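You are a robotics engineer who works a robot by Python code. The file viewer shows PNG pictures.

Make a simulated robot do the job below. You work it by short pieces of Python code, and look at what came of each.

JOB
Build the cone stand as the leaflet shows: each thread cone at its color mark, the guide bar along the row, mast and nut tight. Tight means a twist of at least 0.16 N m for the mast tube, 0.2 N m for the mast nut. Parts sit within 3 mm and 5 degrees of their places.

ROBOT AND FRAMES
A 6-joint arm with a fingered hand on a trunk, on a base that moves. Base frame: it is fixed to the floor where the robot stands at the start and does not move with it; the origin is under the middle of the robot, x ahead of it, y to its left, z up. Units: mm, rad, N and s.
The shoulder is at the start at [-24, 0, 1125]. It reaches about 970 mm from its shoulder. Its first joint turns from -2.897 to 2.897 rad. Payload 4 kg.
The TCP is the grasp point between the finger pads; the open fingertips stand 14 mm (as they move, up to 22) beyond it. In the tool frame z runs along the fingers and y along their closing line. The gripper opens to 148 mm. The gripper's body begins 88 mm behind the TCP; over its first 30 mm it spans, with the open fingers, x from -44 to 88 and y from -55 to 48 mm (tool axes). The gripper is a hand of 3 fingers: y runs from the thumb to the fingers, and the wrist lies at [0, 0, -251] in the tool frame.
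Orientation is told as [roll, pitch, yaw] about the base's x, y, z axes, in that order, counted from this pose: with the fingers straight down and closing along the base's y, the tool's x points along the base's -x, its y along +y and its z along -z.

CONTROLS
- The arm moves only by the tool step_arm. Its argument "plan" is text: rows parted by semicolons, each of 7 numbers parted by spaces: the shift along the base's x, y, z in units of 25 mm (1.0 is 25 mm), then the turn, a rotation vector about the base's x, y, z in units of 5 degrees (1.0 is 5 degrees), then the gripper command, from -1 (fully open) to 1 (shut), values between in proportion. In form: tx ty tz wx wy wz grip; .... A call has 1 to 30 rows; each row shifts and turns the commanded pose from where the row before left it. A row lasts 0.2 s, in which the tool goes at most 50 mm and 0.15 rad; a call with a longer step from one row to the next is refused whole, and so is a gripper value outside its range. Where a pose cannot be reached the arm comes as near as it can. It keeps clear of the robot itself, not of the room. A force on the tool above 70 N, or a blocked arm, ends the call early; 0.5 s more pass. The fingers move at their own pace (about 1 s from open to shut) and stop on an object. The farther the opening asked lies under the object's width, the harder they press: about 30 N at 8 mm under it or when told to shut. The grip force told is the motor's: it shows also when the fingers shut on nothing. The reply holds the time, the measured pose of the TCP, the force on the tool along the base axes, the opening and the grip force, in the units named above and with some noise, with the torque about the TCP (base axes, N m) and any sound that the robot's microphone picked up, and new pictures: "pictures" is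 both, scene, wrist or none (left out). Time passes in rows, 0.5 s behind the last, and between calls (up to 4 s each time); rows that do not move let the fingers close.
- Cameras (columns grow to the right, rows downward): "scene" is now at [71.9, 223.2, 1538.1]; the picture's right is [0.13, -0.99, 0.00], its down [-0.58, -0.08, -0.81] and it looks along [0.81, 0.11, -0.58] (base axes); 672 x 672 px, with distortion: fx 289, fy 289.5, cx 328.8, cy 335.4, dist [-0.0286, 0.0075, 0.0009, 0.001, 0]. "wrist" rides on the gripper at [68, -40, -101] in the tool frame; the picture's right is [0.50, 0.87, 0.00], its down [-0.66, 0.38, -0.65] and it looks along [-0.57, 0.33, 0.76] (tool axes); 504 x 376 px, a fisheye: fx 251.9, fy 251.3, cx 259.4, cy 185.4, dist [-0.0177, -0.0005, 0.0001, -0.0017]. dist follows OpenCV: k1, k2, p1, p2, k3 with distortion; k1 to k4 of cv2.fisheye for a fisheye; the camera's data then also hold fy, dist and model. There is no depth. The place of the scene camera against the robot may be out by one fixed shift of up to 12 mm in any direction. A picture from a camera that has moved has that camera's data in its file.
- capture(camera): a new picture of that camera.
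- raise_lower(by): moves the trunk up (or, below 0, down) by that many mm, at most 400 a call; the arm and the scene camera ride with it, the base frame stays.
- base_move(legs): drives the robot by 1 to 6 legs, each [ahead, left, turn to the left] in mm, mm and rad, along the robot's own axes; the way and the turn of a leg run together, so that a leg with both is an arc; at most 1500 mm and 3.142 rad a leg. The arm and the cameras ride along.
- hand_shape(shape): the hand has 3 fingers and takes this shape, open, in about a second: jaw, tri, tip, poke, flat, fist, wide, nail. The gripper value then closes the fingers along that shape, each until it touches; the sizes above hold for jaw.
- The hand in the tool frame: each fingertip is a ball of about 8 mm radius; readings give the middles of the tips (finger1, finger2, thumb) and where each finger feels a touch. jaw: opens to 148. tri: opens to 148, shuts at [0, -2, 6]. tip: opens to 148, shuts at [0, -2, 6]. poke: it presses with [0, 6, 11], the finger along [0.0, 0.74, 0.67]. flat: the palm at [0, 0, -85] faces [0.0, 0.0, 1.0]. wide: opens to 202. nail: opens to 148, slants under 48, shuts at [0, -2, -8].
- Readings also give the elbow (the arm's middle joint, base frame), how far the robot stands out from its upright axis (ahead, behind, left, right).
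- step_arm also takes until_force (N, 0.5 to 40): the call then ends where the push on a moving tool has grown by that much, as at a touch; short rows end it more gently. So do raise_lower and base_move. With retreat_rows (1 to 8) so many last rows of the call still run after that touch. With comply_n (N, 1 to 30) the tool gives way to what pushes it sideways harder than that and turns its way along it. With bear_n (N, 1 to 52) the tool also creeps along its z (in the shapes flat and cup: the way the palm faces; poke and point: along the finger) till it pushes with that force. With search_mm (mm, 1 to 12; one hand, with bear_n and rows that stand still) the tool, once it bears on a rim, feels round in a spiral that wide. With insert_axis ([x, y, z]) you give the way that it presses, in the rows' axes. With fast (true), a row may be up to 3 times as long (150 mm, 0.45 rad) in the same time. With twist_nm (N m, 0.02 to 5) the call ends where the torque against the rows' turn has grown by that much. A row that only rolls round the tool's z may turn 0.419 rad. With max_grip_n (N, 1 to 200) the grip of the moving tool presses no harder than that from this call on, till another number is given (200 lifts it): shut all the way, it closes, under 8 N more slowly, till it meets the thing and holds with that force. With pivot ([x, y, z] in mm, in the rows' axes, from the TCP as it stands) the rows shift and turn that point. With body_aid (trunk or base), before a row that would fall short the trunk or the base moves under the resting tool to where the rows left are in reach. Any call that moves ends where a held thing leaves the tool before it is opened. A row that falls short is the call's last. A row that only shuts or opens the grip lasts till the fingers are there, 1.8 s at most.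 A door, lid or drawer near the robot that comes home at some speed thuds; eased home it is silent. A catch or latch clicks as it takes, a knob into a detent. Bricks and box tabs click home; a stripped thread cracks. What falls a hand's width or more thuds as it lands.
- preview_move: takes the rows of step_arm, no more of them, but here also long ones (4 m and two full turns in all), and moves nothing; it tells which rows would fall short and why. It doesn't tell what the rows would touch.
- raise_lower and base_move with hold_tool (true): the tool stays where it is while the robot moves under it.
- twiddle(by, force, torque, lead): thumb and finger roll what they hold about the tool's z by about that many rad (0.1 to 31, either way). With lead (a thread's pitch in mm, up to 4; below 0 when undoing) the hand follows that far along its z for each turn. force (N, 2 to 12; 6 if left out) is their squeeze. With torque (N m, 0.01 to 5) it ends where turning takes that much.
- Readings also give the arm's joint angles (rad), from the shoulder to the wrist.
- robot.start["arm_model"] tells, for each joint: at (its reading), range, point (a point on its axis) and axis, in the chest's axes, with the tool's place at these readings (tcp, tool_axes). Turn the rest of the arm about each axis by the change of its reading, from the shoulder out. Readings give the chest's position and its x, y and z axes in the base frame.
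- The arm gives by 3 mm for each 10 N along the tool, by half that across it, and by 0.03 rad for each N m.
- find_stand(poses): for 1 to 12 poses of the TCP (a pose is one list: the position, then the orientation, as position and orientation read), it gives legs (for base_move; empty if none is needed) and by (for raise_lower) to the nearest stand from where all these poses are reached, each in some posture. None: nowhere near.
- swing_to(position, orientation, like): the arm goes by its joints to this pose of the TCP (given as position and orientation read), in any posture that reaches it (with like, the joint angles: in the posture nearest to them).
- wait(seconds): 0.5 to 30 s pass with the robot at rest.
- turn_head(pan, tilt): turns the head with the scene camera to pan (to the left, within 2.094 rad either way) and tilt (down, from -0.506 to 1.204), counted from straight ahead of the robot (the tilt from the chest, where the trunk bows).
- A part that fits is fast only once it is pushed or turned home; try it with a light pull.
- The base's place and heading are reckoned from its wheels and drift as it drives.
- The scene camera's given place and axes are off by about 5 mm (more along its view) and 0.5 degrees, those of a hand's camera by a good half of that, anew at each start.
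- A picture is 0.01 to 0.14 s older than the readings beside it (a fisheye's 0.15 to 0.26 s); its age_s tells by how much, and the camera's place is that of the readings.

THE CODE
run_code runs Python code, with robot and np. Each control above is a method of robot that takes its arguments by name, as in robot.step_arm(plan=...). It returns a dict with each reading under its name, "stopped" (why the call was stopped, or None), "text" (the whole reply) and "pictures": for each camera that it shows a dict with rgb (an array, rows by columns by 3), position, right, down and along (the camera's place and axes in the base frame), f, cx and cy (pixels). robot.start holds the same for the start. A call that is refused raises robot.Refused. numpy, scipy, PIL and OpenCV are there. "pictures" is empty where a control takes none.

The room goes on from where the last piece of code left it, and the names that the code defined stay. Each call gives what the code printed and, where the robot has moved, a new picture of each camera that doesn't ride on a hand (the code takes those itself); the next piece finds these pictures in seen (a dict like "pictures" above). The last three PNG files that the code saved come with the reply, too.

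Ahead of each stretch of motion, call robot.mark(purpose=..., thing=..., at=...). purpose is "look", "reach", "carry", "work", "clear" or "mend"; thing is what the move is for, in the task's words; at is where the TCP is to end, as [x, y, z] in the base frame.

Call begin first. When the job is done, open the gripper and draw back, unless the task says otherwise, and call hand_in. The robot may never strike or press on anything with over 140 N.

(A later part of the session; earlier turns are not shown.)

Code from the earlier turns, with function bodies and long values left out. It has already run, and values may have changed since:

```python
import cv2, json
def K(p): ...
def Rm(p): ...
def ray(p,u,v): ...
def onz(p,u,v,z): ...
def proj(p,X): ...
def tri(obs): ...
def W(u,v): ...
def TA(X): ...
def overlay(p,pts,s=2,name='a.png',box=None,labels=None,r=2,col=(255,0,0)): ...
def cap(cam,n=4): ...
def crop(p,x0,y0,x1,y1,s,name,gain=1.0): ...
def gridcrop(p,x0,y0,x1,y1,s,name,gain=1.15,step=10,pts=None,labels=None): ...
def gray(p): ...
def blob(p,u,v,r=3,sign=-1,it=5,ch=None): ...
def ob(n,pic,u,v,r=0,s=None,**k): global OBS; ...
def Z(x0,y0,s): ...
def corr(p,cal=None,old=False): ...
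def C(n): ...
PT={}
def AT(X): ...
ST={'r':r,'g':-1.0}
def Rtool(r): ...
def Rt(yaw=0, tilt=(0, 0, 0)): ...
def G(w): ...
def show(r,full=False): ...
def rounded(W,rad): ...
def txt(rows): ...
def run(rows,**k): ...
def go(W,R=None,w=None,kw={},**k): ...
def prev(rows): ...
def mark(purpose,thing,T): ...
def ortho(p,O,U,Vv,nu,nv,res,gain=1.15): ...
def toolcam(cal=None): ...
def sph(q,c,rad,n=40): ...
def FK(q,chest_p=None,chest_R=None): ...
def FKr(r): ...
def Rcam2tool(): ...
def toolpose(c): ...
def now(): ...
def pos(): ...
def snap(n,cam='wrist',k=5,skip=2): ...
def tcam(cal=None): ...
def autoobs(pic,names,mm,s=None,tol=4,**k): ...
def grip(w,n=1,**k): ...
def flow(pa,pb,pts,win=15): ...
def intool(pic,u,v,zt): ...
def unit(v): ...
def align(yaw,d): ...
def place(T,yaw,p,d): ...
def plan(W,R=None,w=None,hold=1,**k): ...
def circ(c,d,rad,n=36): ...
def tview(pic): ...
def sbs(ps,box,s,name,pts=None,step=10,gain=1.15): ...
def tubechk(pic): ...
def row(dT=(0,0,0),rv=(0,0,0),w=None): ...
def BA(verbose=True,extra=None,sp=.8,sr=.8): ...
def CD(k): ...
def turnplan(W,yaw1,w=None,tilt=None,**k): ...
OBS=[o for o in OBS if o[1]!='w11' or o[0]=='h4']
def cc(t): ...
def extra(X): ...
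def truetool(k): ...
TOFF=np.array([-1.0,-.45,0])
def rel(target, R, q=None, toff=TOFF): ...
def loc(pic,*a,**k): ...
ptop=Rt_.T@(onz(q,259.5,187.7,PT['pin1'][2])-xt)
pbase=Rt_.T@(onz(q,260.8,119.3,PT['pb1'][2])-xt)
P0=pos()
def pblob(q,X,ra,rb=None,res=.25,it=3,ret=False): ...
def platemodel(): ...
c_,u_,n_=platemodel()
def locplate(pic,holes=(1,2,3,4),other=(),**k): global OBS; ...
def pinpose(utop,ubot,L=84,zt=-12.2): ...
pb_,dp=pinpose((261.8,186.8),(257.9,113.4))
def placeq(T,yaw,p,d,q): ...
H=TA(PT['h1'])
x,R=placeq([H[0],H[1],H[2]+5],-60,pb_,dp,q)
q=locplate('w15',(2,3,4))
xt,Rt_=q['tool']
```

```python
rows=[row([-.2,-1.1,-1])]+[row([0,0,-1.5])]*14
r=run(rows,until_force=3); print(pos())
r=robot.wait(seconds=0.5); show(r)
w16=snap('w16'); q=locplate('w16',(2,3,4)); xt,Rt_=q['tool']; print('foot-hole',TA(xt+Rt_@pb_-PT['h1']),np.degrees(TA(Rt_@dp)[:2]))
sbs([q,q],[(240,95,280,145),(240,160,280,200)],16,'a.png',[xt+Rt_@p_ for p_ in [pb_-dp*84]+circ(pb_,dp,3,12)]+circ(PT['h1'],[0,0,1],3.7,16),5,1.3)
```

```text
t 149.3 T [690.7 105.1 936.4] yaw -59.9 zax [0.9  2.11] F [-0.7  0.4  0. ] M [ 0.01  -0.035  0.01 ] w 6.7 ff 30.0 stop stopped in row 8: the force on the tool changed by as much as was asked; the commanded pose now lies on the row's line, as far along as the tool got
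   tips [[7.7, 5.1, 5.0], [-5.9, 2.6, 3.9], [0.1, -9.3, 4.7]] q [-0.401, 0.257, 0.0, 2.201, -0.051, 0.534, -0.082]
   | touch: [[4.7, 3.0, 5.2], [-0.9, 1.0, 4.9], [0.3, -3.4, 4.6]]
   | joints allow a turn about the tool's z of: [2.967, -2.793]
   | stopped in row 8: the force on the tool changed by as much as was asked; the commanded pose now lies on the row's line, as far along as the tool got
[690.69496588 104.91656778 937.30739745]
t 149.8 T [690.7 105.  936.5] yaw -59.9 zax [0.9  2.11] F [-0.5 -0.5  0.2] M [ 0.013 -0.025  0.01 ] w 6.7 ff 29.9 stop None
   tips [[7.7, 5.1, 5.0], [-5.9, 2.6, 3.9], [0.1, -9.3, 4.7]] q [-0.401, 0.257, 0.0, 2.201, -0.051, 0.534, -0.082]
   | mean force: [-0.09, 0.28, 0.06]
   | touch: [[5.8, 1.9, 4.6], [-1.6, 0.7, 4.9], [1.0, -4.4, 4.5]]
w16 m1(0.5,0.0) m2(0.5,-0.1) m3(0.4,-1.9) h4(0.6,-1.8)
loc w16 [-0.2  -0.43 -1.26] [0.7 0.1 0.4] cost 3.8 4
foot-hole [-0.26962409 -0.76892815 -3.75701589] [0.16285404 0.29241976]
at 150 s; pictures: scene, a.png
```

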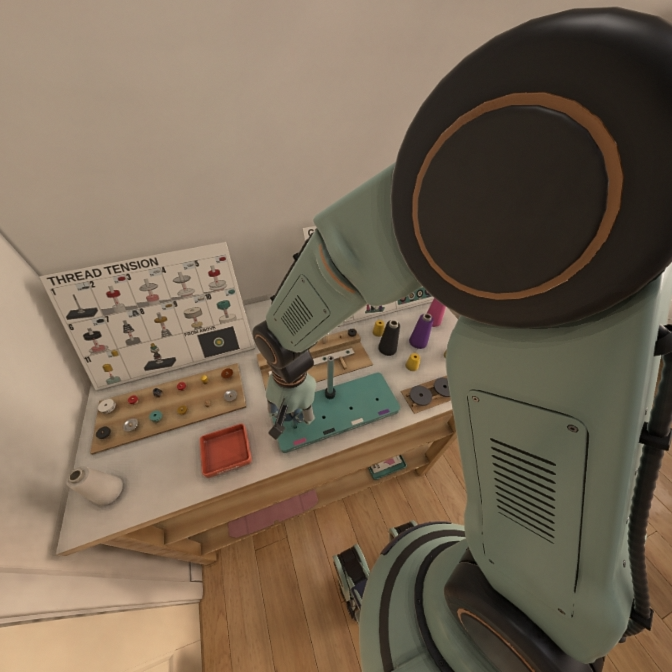

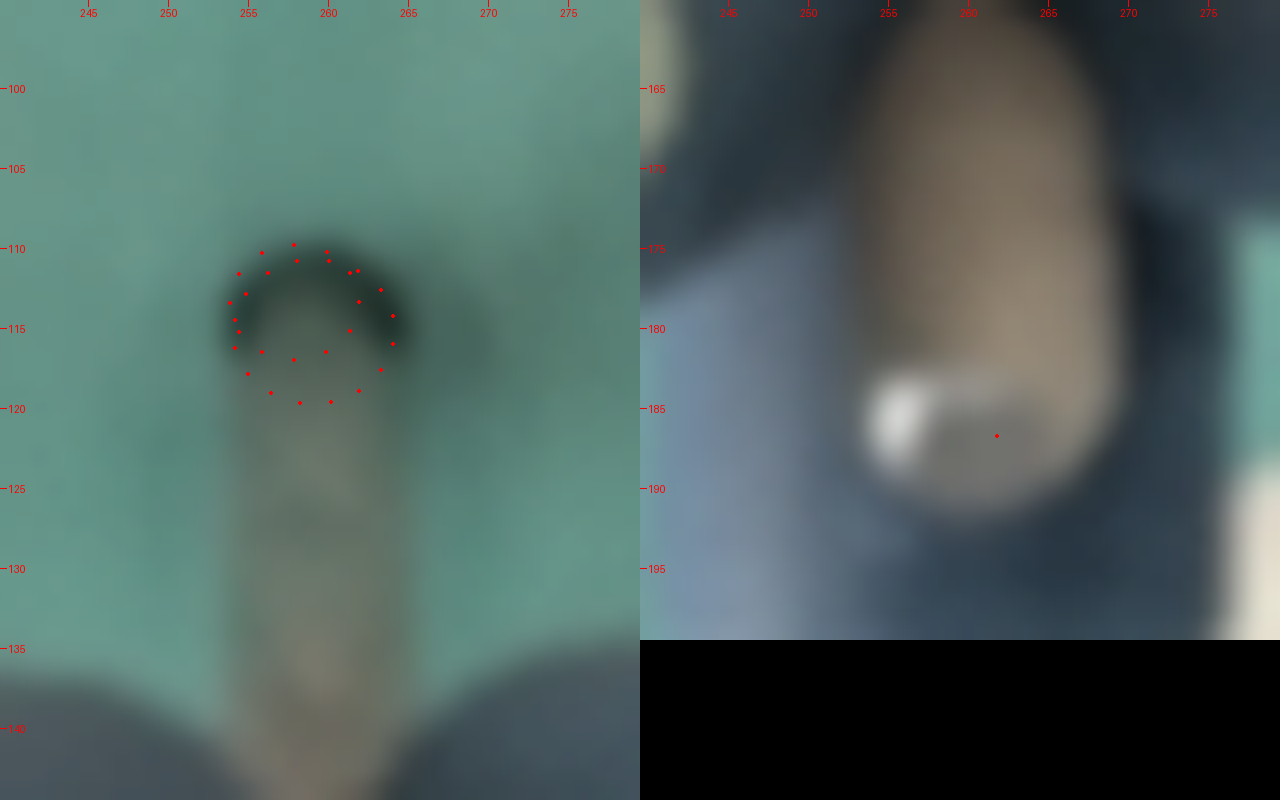

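```python
r=run([row([0,0,-1.3])]*14,until_force=12); print(pos())
r=robot.wait(seconds=0.5); show(r)
w17=snap('w17'); q=locplate('w17',(2,3,4)); xt,Rt_=q['tool']; print('foot-hole',TA(xt+Rt_@pb_-PT['h1']),np.degrees(TA(Rt_@dp)[:2]))
sbs([q,q],[(240,95,280,145),(240,160,280,210)],16,'a.png',[xt+Rt_@p_ for p_ in [pb_-dp*84]]+circ(PT['h1'],[0,0,1],3.7,16),5,1.3)
```

```text
t 152.9 T [691.  105.6 927. ] yaw -59.9 zax [0.9  2.11] F [0.5 0.  2.1] M [ 0.009  0.029 -0.02 ] w 7.3 ff 30.3 stop stopped in row 13: the force on the tool changed by as much as was asked; the commanded pose now lies on the row's line, as far along as the tool got
   tips [[7.7, 5.1, 5.0], [-5.4, 3.0, 3.6], [1.0, -8.7, 4.2]] q [-0.398, 0.279, 0.0, 2.203, -0.052, 0.51, -0.082]
   | touch: [[5.2, 1.8, 4.9], [-1.2, 1.8, 5.1], [0.6, -3.8, 2.9]]
   | joints allow a turn about the tool's z of: [2.967, -2.793]
   | heard: snap
   | stopped in row 13: the force on the tool changed by as much as was asked; the commanded pose now lies on the row's line, as far along as the tool got
[692.67860401 103.95049847 928.18499022]
t 153.4 T [690.6 105.3 927. ] yaw -59.9 zax [0.9  2.11] F [2.1 0.6 3.2] M [-0.016 -0.016 -0.01 ] w 6.9 ff 29.7 stop None
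   tips [[7.7, 5.1, 5.0], [-5.4, 3.0, 3.6], [1.0, -8.7, 4.2]] q [-0.398, 0.278, 0.0, 2.206, -0.052, 0.506, -0.082]
   | mean force: [1.08, 0.51, 3.03]
   | touch: [[5.0, 2.6, 5.4], [-1.3, 1.7, 4.6], [0.3, -4.1, 4.2]]
w17 m1(1.6,-0.8) m2(1.5,-1.0) m3(1.2,-2.8) h4(1.1,-2.3)
loc w17 [-1.24  0.38 -1.23] [0.4 0.2 1.5] cost 5.6 4
foot-hole [  0.32665278  -0.95815764 -12.87935923] [0.27099267 0.4410792 ]
at 153 s; pictures: scene, a.png
```

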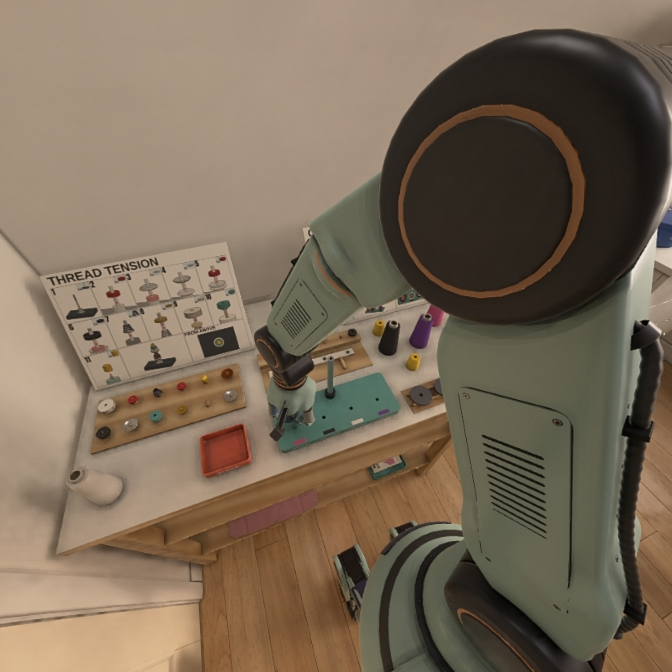

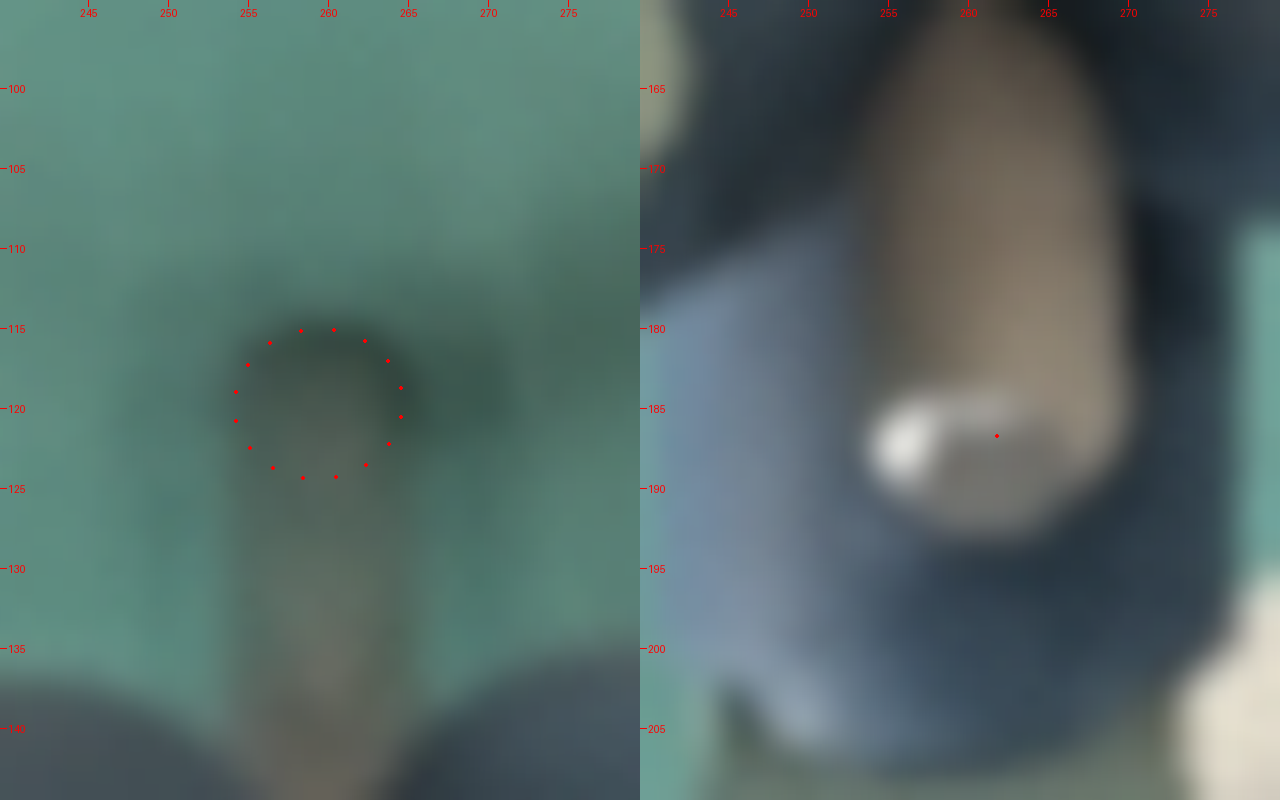

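```python
def seq(rows,**k):
    out=None
    while rows:
        n=len(rows) if len(rows)<=30 else 30
        out=run(rows[:n],**k); rows=rows[n:]
        if out['stopped']: break
    return out
def fetch_pin(i,via,zc,thing_clear):
    P0=pos(); T=TA(PT['pin%d'%i]); R=Rt(-60); x=TA(AT([T[0],T[1],930])-R@TOFF)
    mark('clear',thing_clear,[P0[0],P0[1],zc]); run([row(w=26)])
    mark('reach','spindle pin %d'%i,x)
    rows=plan([[P0[0],P0[1],zc]]+via+[[x[0],x[1],max(985,zc-40)],x],R,28,rad=30,rwin=(.3,.85),vmax=36,acc=8,hold=1)
    run(rows); print(pos())
fetch_pin(2,[],992,'spindle pin 1')
r=grip(0,1)
w18=snap('w18'); autoobs('w18',['e1','e2','e3','e4'],6,s=.3); autoobs('w18',['bar'],4.5,s=.4); q=loc('w18')
gridcrop(q,200,90,320,220,8,'a.png',pts=[PT['pin2']]+circ(PT['pb2'],[0,0,1],4,12)); print(cc(ST['r']['fingertips']))
```

```text
t 155.1 T [690.5 105.2 927. ] yaw -60.0 zax [0.78 1.97] F [0.2 0.2 0.6] M [-0.032 -0.    -0.01 ] w 26.8 ff 0.2 stop None
   tips [[18.8, 10.4, 5.5], [-18.2, 10.6, 5.8], [-0.5, -20.7, 5.3]] q [-0.398, 0.279, 0.0, 2.204, -0.052, 0.51, -0.082]
   | mean force: [0.08, -0.01, 0.67]
   | joints allow a turn about the tool's z of: [2.967, -2.793]
t 158.1 T [907.5  87.3 928.5] yaw -59.8 zax [-0.14 -0.21] F [-0.3  0.9  0. ] M [0.006 0.019 0.   ] w 27.7 ff 0.0 stop None
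   tips [[18.8, 10.7, 6.8], [-18.2, 10.6, 5.8], [0.4, -21.7, 6.5]] q [-0.239, 0.689, 0.0, 1.389, -0.042, 0.937, -0.264]
   | joints allow a turn about the tool's z of: [3.142, -2.618]
[909.00419959  87.5925534  928.72396173]
t 160.0 T [907.6  87.1 928.5] yaw -59.8 zax [-0.09 -0.19] F [-0.3 -0.3  0.1] M [ 0.01  -0.035 -0.05 ] w 5.6 ff 29.5 stop None
   tips [[5.4, 4.3, 4.5], [-7.0, 4.7, 5.1], [-0.2, -8.9, 4.1]] q [-0.239, 0.688, 0.0, 1.391, -0.042, 0.934, -0.264]
   | mean force: [0.06, 0.07, 0.25]
   | touch: [[3.5, 1.5, 5.4], [-4.3, 1.5, 5.2], [-1.4, -3.8, 3.7]]
   | joints allow a turn about the tool's z of: [3.142, -2.618]
w18 e1(-0.1,-0.4) e2(-0.4,-0.0) e3(-0.6,0.2) e4(-0.7,0.4)
w18 bar(-0.5,0.2)
loc w18 [ 0.32 -0.21 -0.83] [ 0.5 -0.  -0.1] cost 0.7 5
(array([-0.9704918, -0.7852459]), np.float64(8.151250928279703))
at 160 s; pictures: scene, a.png
```

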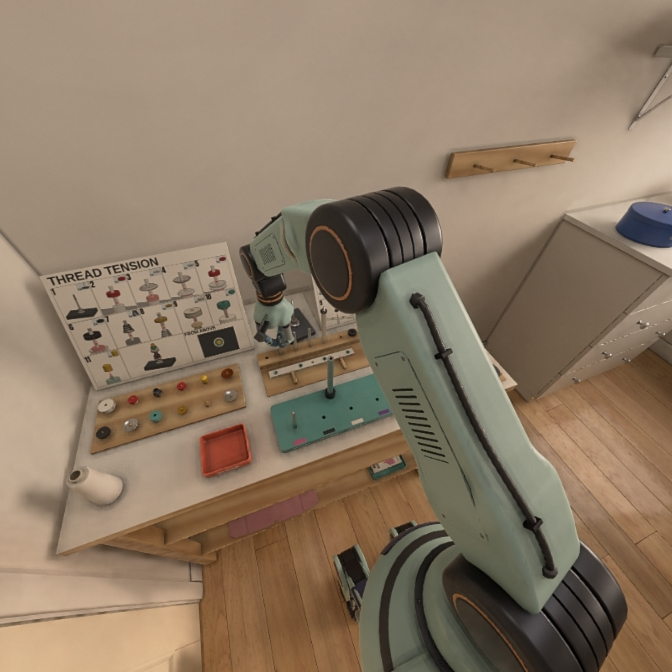

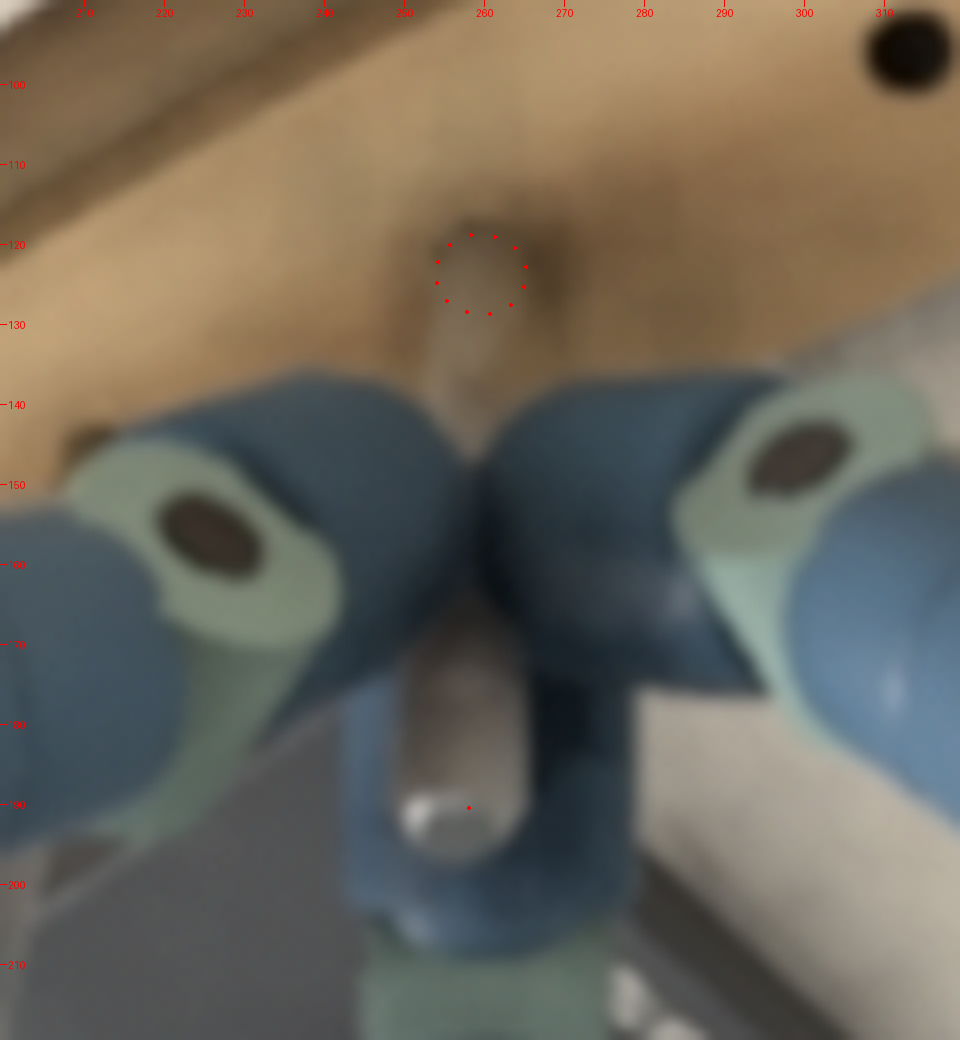

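```python
def carry_pin(i,yaw,zc,zt):
    H=TA(PT['h%d'%i]); x,R=place([H[0],H[1],H[2]+16],yaw,[-1,-.5,zt+84],[0,0,1]); P0=pos()
    mark('carry','spindle pin %d'%i,[H[0],H[1],927])
    go([[P0[0],P0[1],zc],[x[0],x[1],zc],x],R,rad=[55,30],rwin=(.15,.7),vmax=38,acc=9,hold=2)
    n='wp%da'%i; snap(n); print(pos()); q=locplate(n,[k for k in (1,2,3,4) if k>=i])
    xt,Rt_=q['tool']
    sbs([q,q],[(240,95,280,145),(240,165,280,205)],16,'a.png',circ(PT['h%d'%i],[0,0,1],3.7,16),5,1.3)
    gridcrop(q,0,0,504,376,2,'b.png',step=20,pts=[PT[n] for n in('h1','h2','h3','h4','mtop')])
    return q
q=carry_pin(2,-10,1042,-12.6)
```

```text
t 163.5 T [687.8  36.7 952.9] yaw -10.3 zax [-0.18 -0.03] F [ 0.3  0.4 -0.4] M [0.025 0.013 0.03 ] w 5.5 ff 29.8 stop None
   tips [[5.9, 2.8, 4.0], [-7.0, 4.7, 5.1], [0.1, -9.5, 5.0]] q [-0.246, 0.183, 0.0, 2.241, -0.056, 0.592, -1.098]
   | mean force: [0.01, 0.14, -0.54]
   | touch: [[2.1, -0.3, 5.3], [-4.1, 0.6, 4.5], [-0.9, -4.7, 5.2]]
   | joints allow a turn about the tool's z of: [4.014, -1.92]
[688.99804154  37.2363102  953.10579661]
wp2a m1(0.6,1.8) m2(0.6,1.8) m3(0.3,1.2) m4(0.3,1.9) h2(-0.5,1.2) h3(0.2,1.4) h4(-0.0,1.6)
loc wp2a [-0.33 -1.37  0.01] [-1.1 -0.2  0.9] cost 8.2 7
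at 164 s; pictures: scene, a.png, b.png
```

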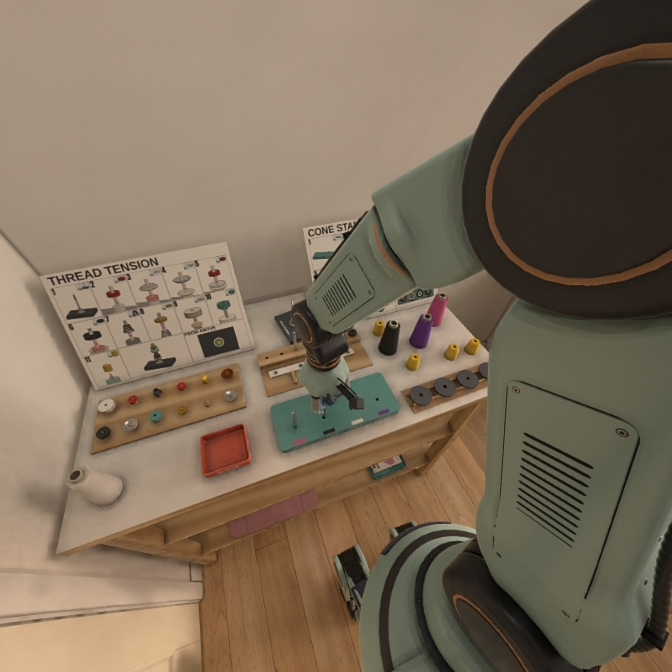

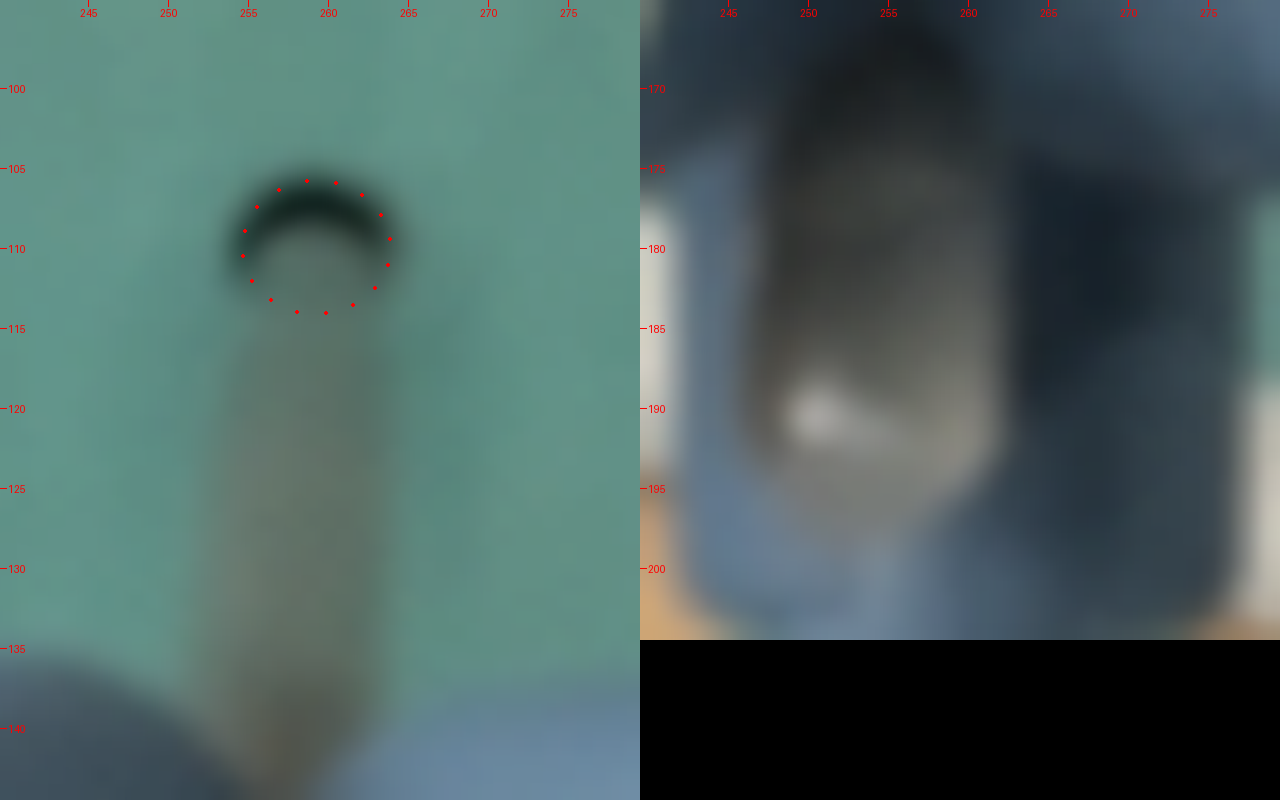

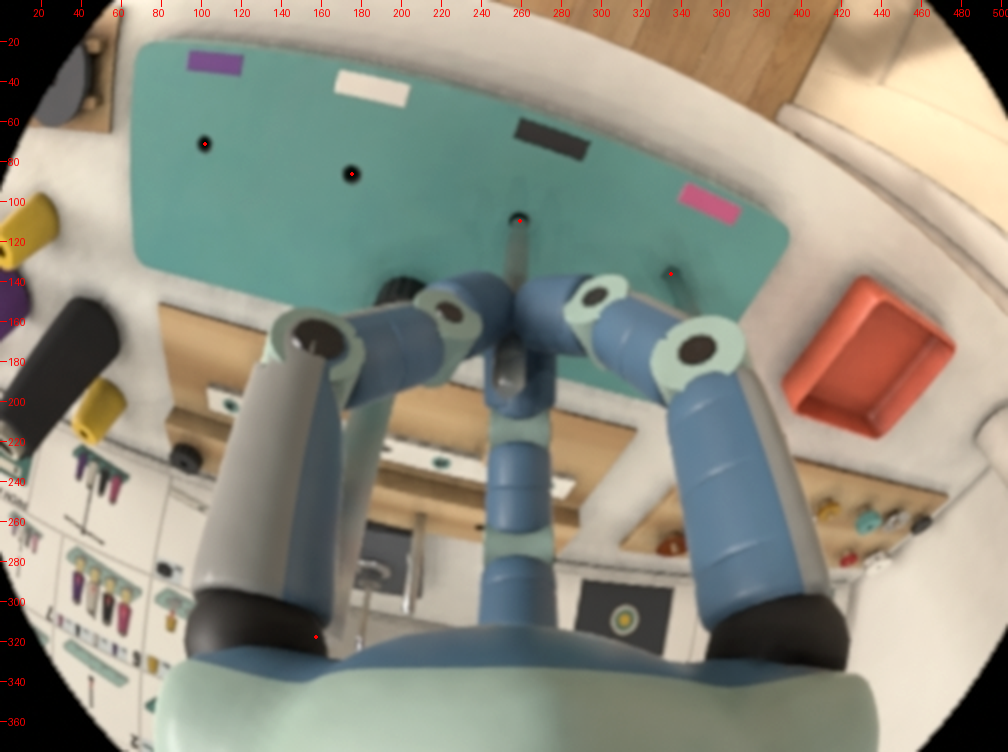

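```python
def pin_low(i,yaw,q,utop,ubot,zt):
    global pb_,dp
    pb_,dp=pinpose(utop,ubot,zt=zt)
    H=TA(PT['h%d'%i]); x,R=placeq([H[0],H[1],H[2]+4],yaw,pb_,dp,q)
    go([x+[0,0,4],x],R,rad=4,rwin=(0,.8),vmax=8,acc=4,hold=2)
    n='wp%db'%i; snap(n); q=locplate(n,[k for k in (1,2,3,4) if k>i]); xt,Rt_=q['tool']; e=TA(xt+Rt_@pb_-PT['h%d'%i]); print('foot-hole',e,np.degrees(TA(Rt_@dp)[:2]))
    sbs([q,q],[(240,95,280,145),(240,165,280,205)],16,'a.png',[xt+Rt_@p_ for p_ in [pb_-dp*84]+circ(pb_,dp,3,12)]+circ(PT['h%d'%i],[0,0,1],3.7,16),5,1.3)
    return q,e
q,e=pin_low(2,-10,q,(253.5,194.7),(259.2,111.6),-12.6)
```

```text
top [ -5.5  -0.6 -12.6] bot [ 0.9 -1.7 71.4] tilt [ 4.4 -0.8]
t 164.8 T [687.1  38.4 944.1] yaw -9.5 zax [ 4.58 -0.36] F [ 0.2  0.4 -1.3] M [ 0.    0.   -0.01] w 5.5 ff 30.2 stop None
   tips [[5.9, 2.8, 4.0], [-7.4, 4.2, 4.9], [0.1, -9.5, 5.0]] q [-0.271, 0.168, 0.0, 2.313, -0.14, 0.463, -1.014]
   | mean force: [-0.21, -0.21, -0.49]
   | touch: [[1.8, -0.3, 4.4], [-4.2, 0.9, 5.1], [-0.4, -4.4, 4.8]]
   | joints allow a turn about the tool's z of: [4.014, -1.92]
wp2b m1(2.0,1.1) m2(2.1,0.9) m3(2.0,0.1) m4(2.1,0.6) h3(1.9,0.4) h4(2.0,0.4)
loc wp2b [-1.74 -0.49 -0.6 ] [-0.9  0.3  0. ] cost 4.3 6
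foot-hole [ 0.0185723  -0.11154176  5.49459698] [ 0.09426462 -0.29644837]
at 165 s; pictures: scene, a.png
```

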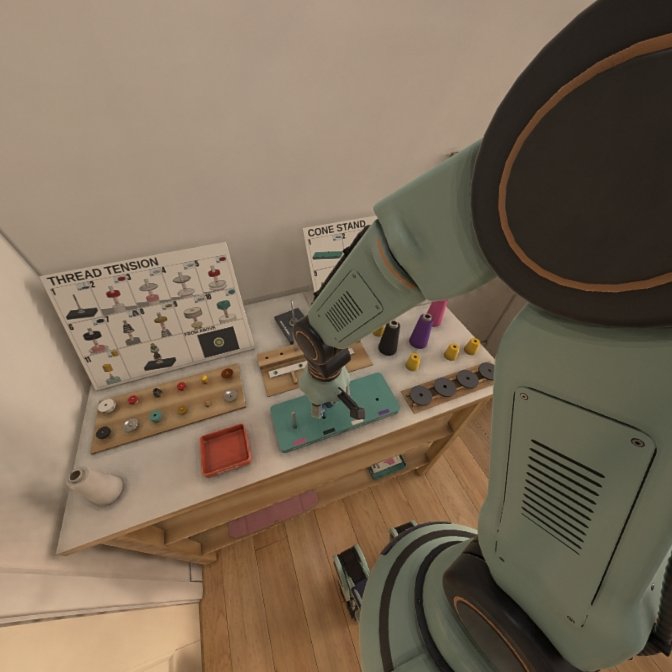

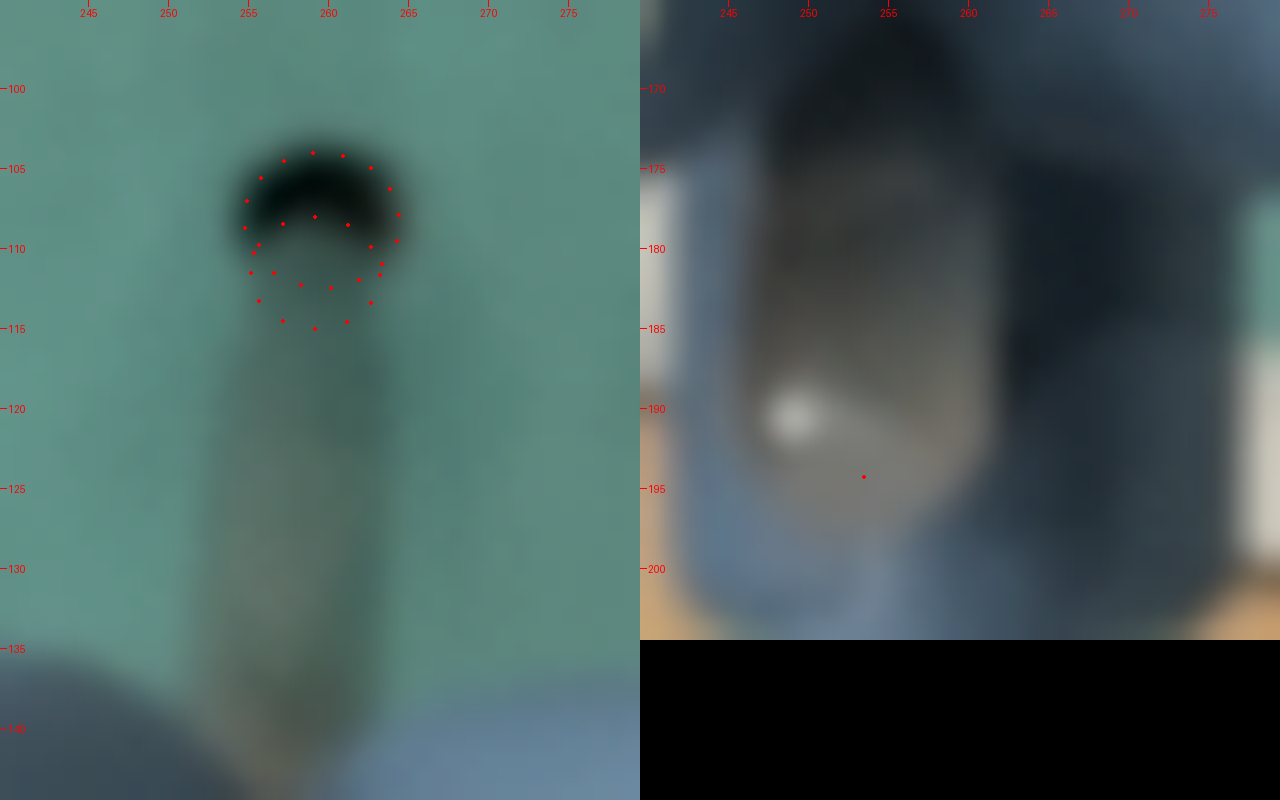

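```python
def pin_in(i,e):
    z0=pos()[2]; n=int(np.ceil((e[2]+3.5)/1.6))
    r=run([row([-e[0],-e[1],-1])]+[row([0,0,-1.6])]*(n-1)+[row([0,0,-.6])],until_force=5)
    depth=z0-pos()[2]-e[2]; print('depth',depth)
    if r['stopped'] and depth<2.2: return False
    r=run([row([0,0,-1.4])]*14,until_force=12); depth=z0-pos()[2]-e[2]; print('depth',depth)
    return 'snap' in r['text']
print(pin_in(2,e))
```

```text
t 166.5 T [688.   39.5 935.4] yaw -9.5 zax [ 4.58 -0.36] F [-1.  -1.1  1.6] M [0.016 0.016 0.03 ] w 6.1 ff 30.1 stop None
   tips [[5.9, 2.8, 4.0], [-7.4, 4.2, 4.9], [0.1, -9.5, 5.0]] q [-0.272, 0.19, 0.0, 2.316, -0.148, 0.436, -1.002]
   | touch: [[2.1, -0.2, 4.0], [-3.8, 1.4, 5.4], [-1.0, -4.3, 4.9]]
   | joints allow a turn about the tool's z of: [4.014, -1.92]
depth 3.8166661291026003
t 169.5 T [689.2  39.  927. ] yaw -9.4 zax [ 4.78 -0.21] F [ 1.  -0.1  2.6] M [ 0.    -0.032 -0.01 ] w 7.8 ff 30.0 stop stopped in row 12: the force on the tool changed by as much as was asked; the commanded pose now lies on the row's line, as far along as the tool got
   tips [[5.6, 1.8, 4.2], [-7.4, 4.2, 4.9], [-0.1, -10.2, 4.0]] q [-0.271, 0.215, 0.0, 2.321, -0.159, 0.403, -0.993]
   | touch: [[2.3, -0.1, 4.5], [-3.8, -0.1, 4.8], [-1.0, -5.5, 4.5]]
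   | joints allow a turn about the tool's z of: [4.014, -1.92]
   | heard: snap
   | stopped in row 12: the force on the tool changed by as much as was asked; the commanded pose now lies on the row's line, as far along as the tool got
depth 12.365668873677123
True
at 170 s; pictures: scene
```

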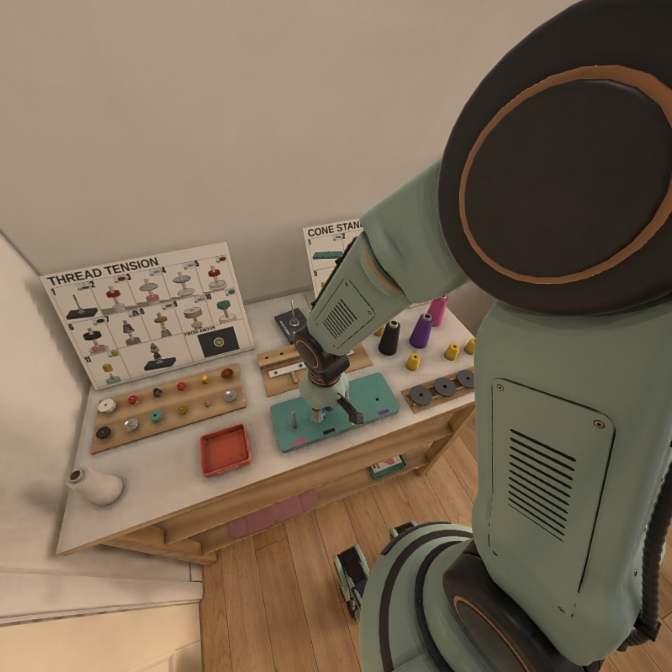

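```python
def pin_grip(i):
    r=grip(0,1); n='wg%d'%i
    snap(n); autoobs(n,['e1','e2','e3','e4'],6,s=.3); autoobs(n,['bar'],4.5,s=.4); q=loc(n)
    zt=q['tool'][0][2]-PT['pin1'][2]; print('zt',zt,cc(r['fingertips']))
    ok=4<r['grip_width']<9.5 and 'touch' in r['text']
    gridcrop(q,200,90,320,220,5,'c.png',pts=[PT['pin%d'%i]]+circ(PT['pb%d'%i],[0,0,1],4,12))
    return ok,zt
fetch_pin(3,[],1050,'spindle pin 2')
ok,zt=pin_grip(3)
if ok: q=carry_pin(3,-55,1045,zt)
```

```text
t 170.8 T [689.3  38.3 926. ] yaw -9.4 zax [ 4.78 -0.21] F [0.1 0.9 0.1] M [ 0.022  0.035 -0.02 ] w 26.5 ff 0.0 stop None
   tips [[18.4, 9.8, 6.9], [-19.3, 10.2, 5.8], [-0.1, -20.9, 6.2]] q [-0.271, 0.216, 0.0, 2.323, -0.161, 0.401, -0.991]
   | mean force: [0.22, 0.45, 1.47]
   | joints allow a turn about the tool's z of: [4.014, -1.92]
t 174.4 T [910.8  44.3 929.3] yaw -60.0 zax [-0.3   0.29] F [ 0.1 -0.1  0.3] M [ 0.022 -0.028  0.02 ] w 28.2 ff 0.0 stop None
   tips [[18.7, 10.1, 5.9], [-19.2, 10.9, 6.9], [-0.1, -22.3, 5.4]] q [-0.162, 0.672, 0.0, 1.415, -0.019, 0.929, -0.349]
   | joints allow a turn about the tool's z of: [3.316, -2.618]
[912.00885819  45.56120062 929.83815223]
t 176.2 T [910.7  44.4 928.9] yaw -60.0 zax [-0.3   0.29] F [-0.6 -0.2  0.6] M [ 0.022 -0.028 -0.01 ] w 4.9 ff 30.2 stop None
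   tips [[8.7, 4.7, 4.6], [-7.2, 2.4, 5.1], [-0.2, -7.3, 4.2]] q [-0.162, 0.672, 0.0, 1.415, -0.019, 0.927, -0.351]
   | mean force: [-0.03, -0.08, -0.03]
   | touch: [[5.4, 4.0, 5.1], [-3.0, 1.2, 4.8], [1.1, -2.0, 3.4]]
   | joints allow a turn about the tool's z of: [3.316, -2.618]
wg3 e1(1.8,-0.6) e2(1.6,-0.8) e3(0.8,-0.7) e4(0.1,-0.4)
wg3 bar(1.3,-0.8)
loc wg3 [-0.01 -1.33 -0.52] [0.2 0.  0.6] cost 1.6 5
zt -11.519551869193378 (array([1.11526155, 1.02493102]), np.float64(8.42819016001358))
t 179.8 T [690.4 -33.4 956.2] yaw -55.4 zax [ 0.13 -0.4 ] F [ 0.4 -0.2 -0.3] M [ 0.    0.   -0.03] w 4.9 ff 29.9 stop None
   tips [[8.7, 4.7, 4.6], [-7.2, 2.4, 5.1], [0.1, -5.7, 3.7]] q [-0.056, 0.155, 0.0, 2.269, -0.026, 0.585, -0.524]
   | mean force: [0.2, 0.12, -0.44]
   | touch: [[5.2, 4.1, 5.5], [-2.0, 3.1, 4.5], [0.8, -1.1, 4.1]]
   | joints allow a turn about the tool's z of: [3.491, -2.443]
[691.94455972 -33.15220271 956.29307632]
wp3a m2(1.0,1.5) m3(0.7,0.9) m4(0.7,1.2) h3(0.9,0.7) h4(0.6,0.8)
loc wp3a [-0.67 -0.99 -0.41] [-0.8  0.3  1. ] cost 3.5 5
at 180 s; pictures: scene, c.png, a.png, b.png
```

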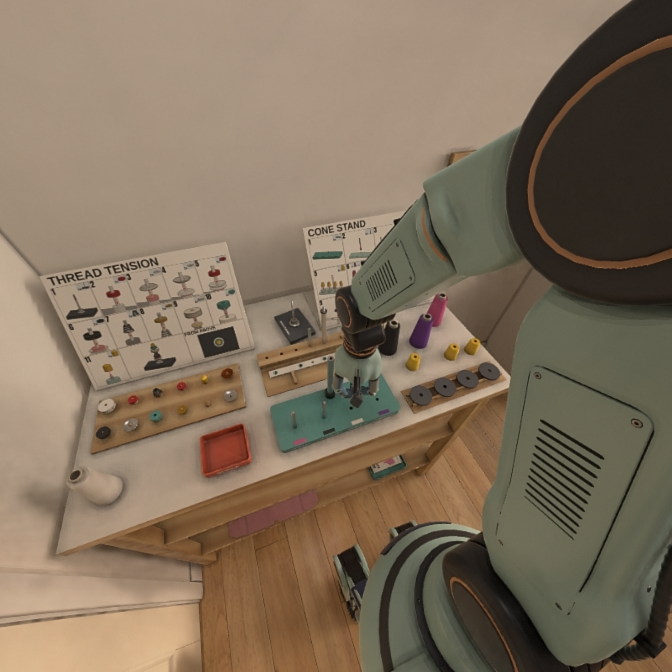

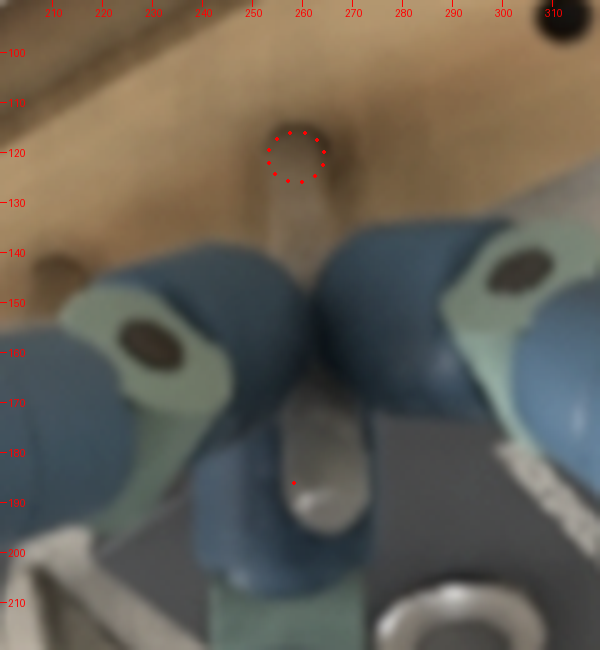

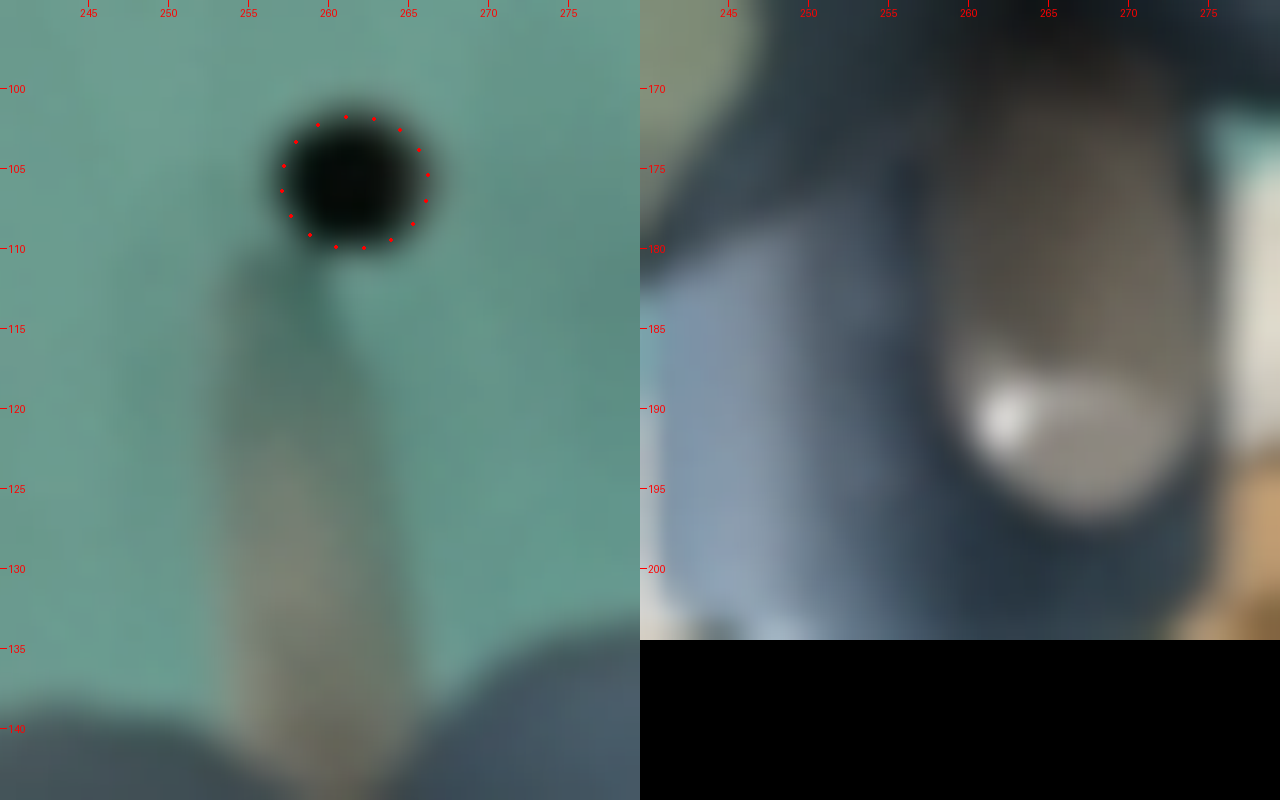

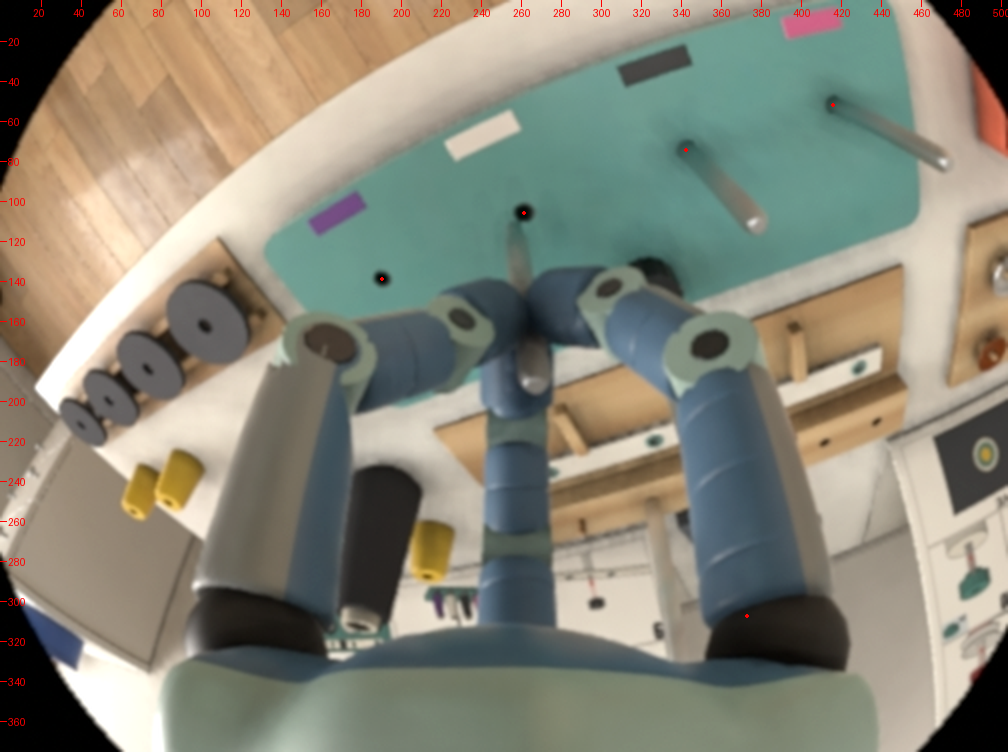

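```python
q,e=pin_low(3,-55,q,(267.3,192.6),(256.5,113.6),zt)
```

```text
top [ -1.8   5.  -11.5] bot [-2.  -2.4 72.5] tilt [-0.1 -5. ]
t 181.1 T [686.9 -34.5 944.3] yaw -54.7 zax [3.77 3.09] F [0.4 0.9 0.3] M [0.034 0.042 0.03 ] w 4.9 ff 29.8 stop None
   tips [[8.7, 4.7, 4.6], [-7.4, 3.7, 4.9], [0.1, -5.7, 3.7]] q [-0.012, 0.147, 0.0, 2.342, 0.113, 0.456, -0.703]
   | mean force: [-0.11, 0.34, -0.08]
   | touch: [[5.2, 3.6, 4.9], [-2.1, 3.6, 4.6], [0.8, -2.0, 4.1]]
   | joints allow a turn about the tool's z of: [3.665, -2.269]
wp3b m2(0.3,1.6) m3(0.1,0.7) m4(0.1,0.7) h4(-0.0,0.4)
loc wp3b [ 0.13 -0.98 -0.97] [-0.7  0.   0.8] cost 3.1 4
foot-hole [-0.74482729 -0.12772054  3.87430016] [-0.26193517  0.04155265]
at 181 s; pictures: scene, a.png
```

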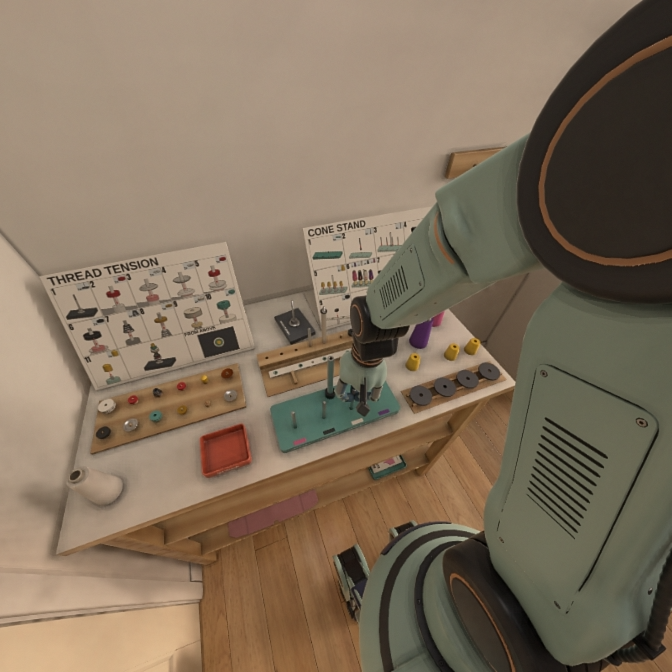

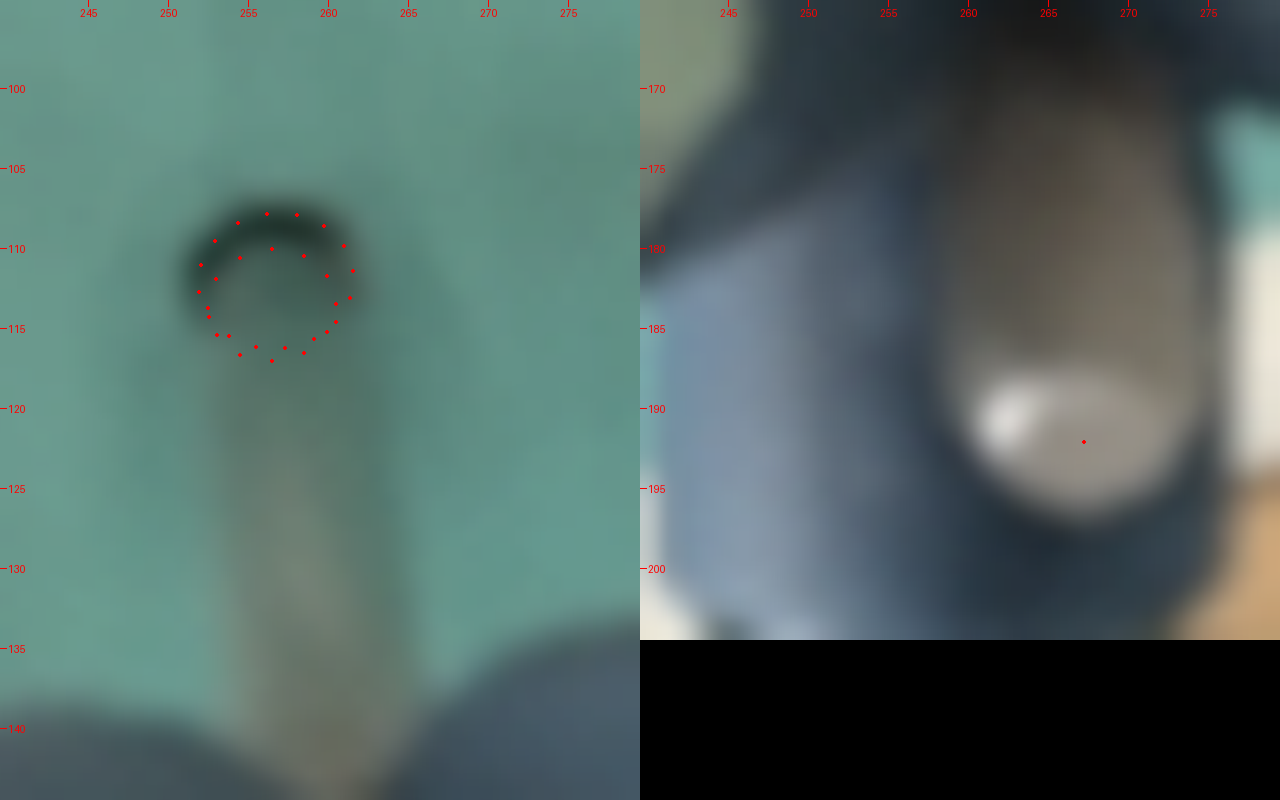

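```python
done=pin_in(3,e*[.7,.7,1]); print(done)
if done:
    fetch_pin(4,[],1050,'spindle pin 3')
    ok,zt=pin_grip(4)
    if ok: q=carry_pin(4,-60,1045,zt)
```

```text
t 182.6 T [687.5 -35.  936.4] yaw -54.6 zax [3.83 3.  ] F [-0.2 -0.9  2.3] M [ 0.004 -0.054 -0.03 ] w 4.9 ff 29.9 stop None
   tips [[8.7, 4.7, 4.6], [-7.4, 3.7, 4.9], [0.1, -5.7, 3.7]] q [-0.012, 0.168, 0.0, 2.344, 0.119, 0.433, -0.709]
   | touch: [[4.2, 3.5, 5.2], [-1.5, 3.1, 5.4], [1.1, -1.9, 3.7]]
   | joints allow a turn about the tool's z of: [3.665, -2.269]
depth 4.139605323467094
t 185.6 T [688.2 -35.5 927.6] yaw -54.8 zax [3.96 2.93] F [-0.6 -0.5  3.2] M [-0.003 -0.01  -0.01 ] w 4.9 ff 29.6 stop stopped in row 12: the force on the tool changed by as much as was asked; the commanded pose now lies on the row's line, as far along as the tool got
   tips [[8.7, 4.7, 4.6], [-7.4, 3.7, 4.9], [0.1, -5.7, 3.7]] q [-0.012, 0.192, 0.0, 2.347, 0.126, 0.403, -0.717]
   | touch: [[4.5, 4.9, 4.9], [-1.4, 2.6, 5.3], [1.1, -0.3, 4.0]]
   | joints allow a turn about the tool's z of: [3.665, -2.269]
   | heard: snap
   | stopped in row 12: the force on the tool changed by as much as was asked; the commanded pose now lies on the row's line, as far along as the tool got
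depth 14.404663622075873
True
t 186.8 T [687.4 -33.6 924.9] yaw -54.7 zax [3.77 3.09] F [ 1.1 -0.2  0.1] M [-0.013 -0.006  0.02 ] w 26.1 ff 0.1 stop None
   tips [[17.9, 12.0, 5.4], [-18.7, 11.1, 5.7], [0.3, -21.1, 6.6]] q [-0.012, 0.194, 0.0, 2.351, 0.127, 0.4, -0.717]
   | mean force: [0.64, -0.26, 1.8]
   | joints allow a turn about the tool's z of: [3.665, -2.269]
t 190.2 T [910.9   1.1 927.3] yaw -59.7 zax [0.18 0.04] F [-0.7  0.1  0.1] M [-0.038  0.012  0.03 ] w 26.7 ff 0.0 stop None
   tips [[18.7, 11.6, 6.1], [-18.7, 11.1, 5.7], [0.3, -21.8, 6.0]] q [-0.093, 0.656, 0.0, 1.449, -0.016, 0.902, -0.424]
   | joints allow a turn about the tool's z of: [3.316, -2.443]
[913.2306092    2.40787718 928.7785425 ]
t 192.1 T [910.7   2.9 928.4] yaw -59.7 zax [0.18 0.04] F [-0.2  0.6 -0.5] M [ 0.044  0.007 -0.01 ] w 3.4 ff 20.6 stop None
   tips [[8.4, 6.0, 5.8], [-6.9, 3.2, 5.1], [-1.2, -8.1, 4.8]] q [-0.091, 0.654, 0.0, 1.452, -0.016, 0.901, -0.426]
   | mean force: [0.03, 0.07, -0.04]
   | touch: [[5.8, 1.5, 5.8], [-2.1, 2.5, 4.6], [0.9, -3.7, 4.2]]
   | joints allow a turn about the tool's z of: [3.316, -2.443]
wg4 e2(-1.5,-0.5) e3(-0.9,-0.7) e4(-0.8,-0.7)
wg4 bar(-1.0,-0.8)
loc wg4 [0.7  0.52 0.57] [ 0.2 -0.2  0.4] cost 1.2 4
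zt -12.00859535157906 (array([1.52550437, 0.36242256]), np.float64(8.890498838990748))
at 192 s; pictures: scene, c.png
```

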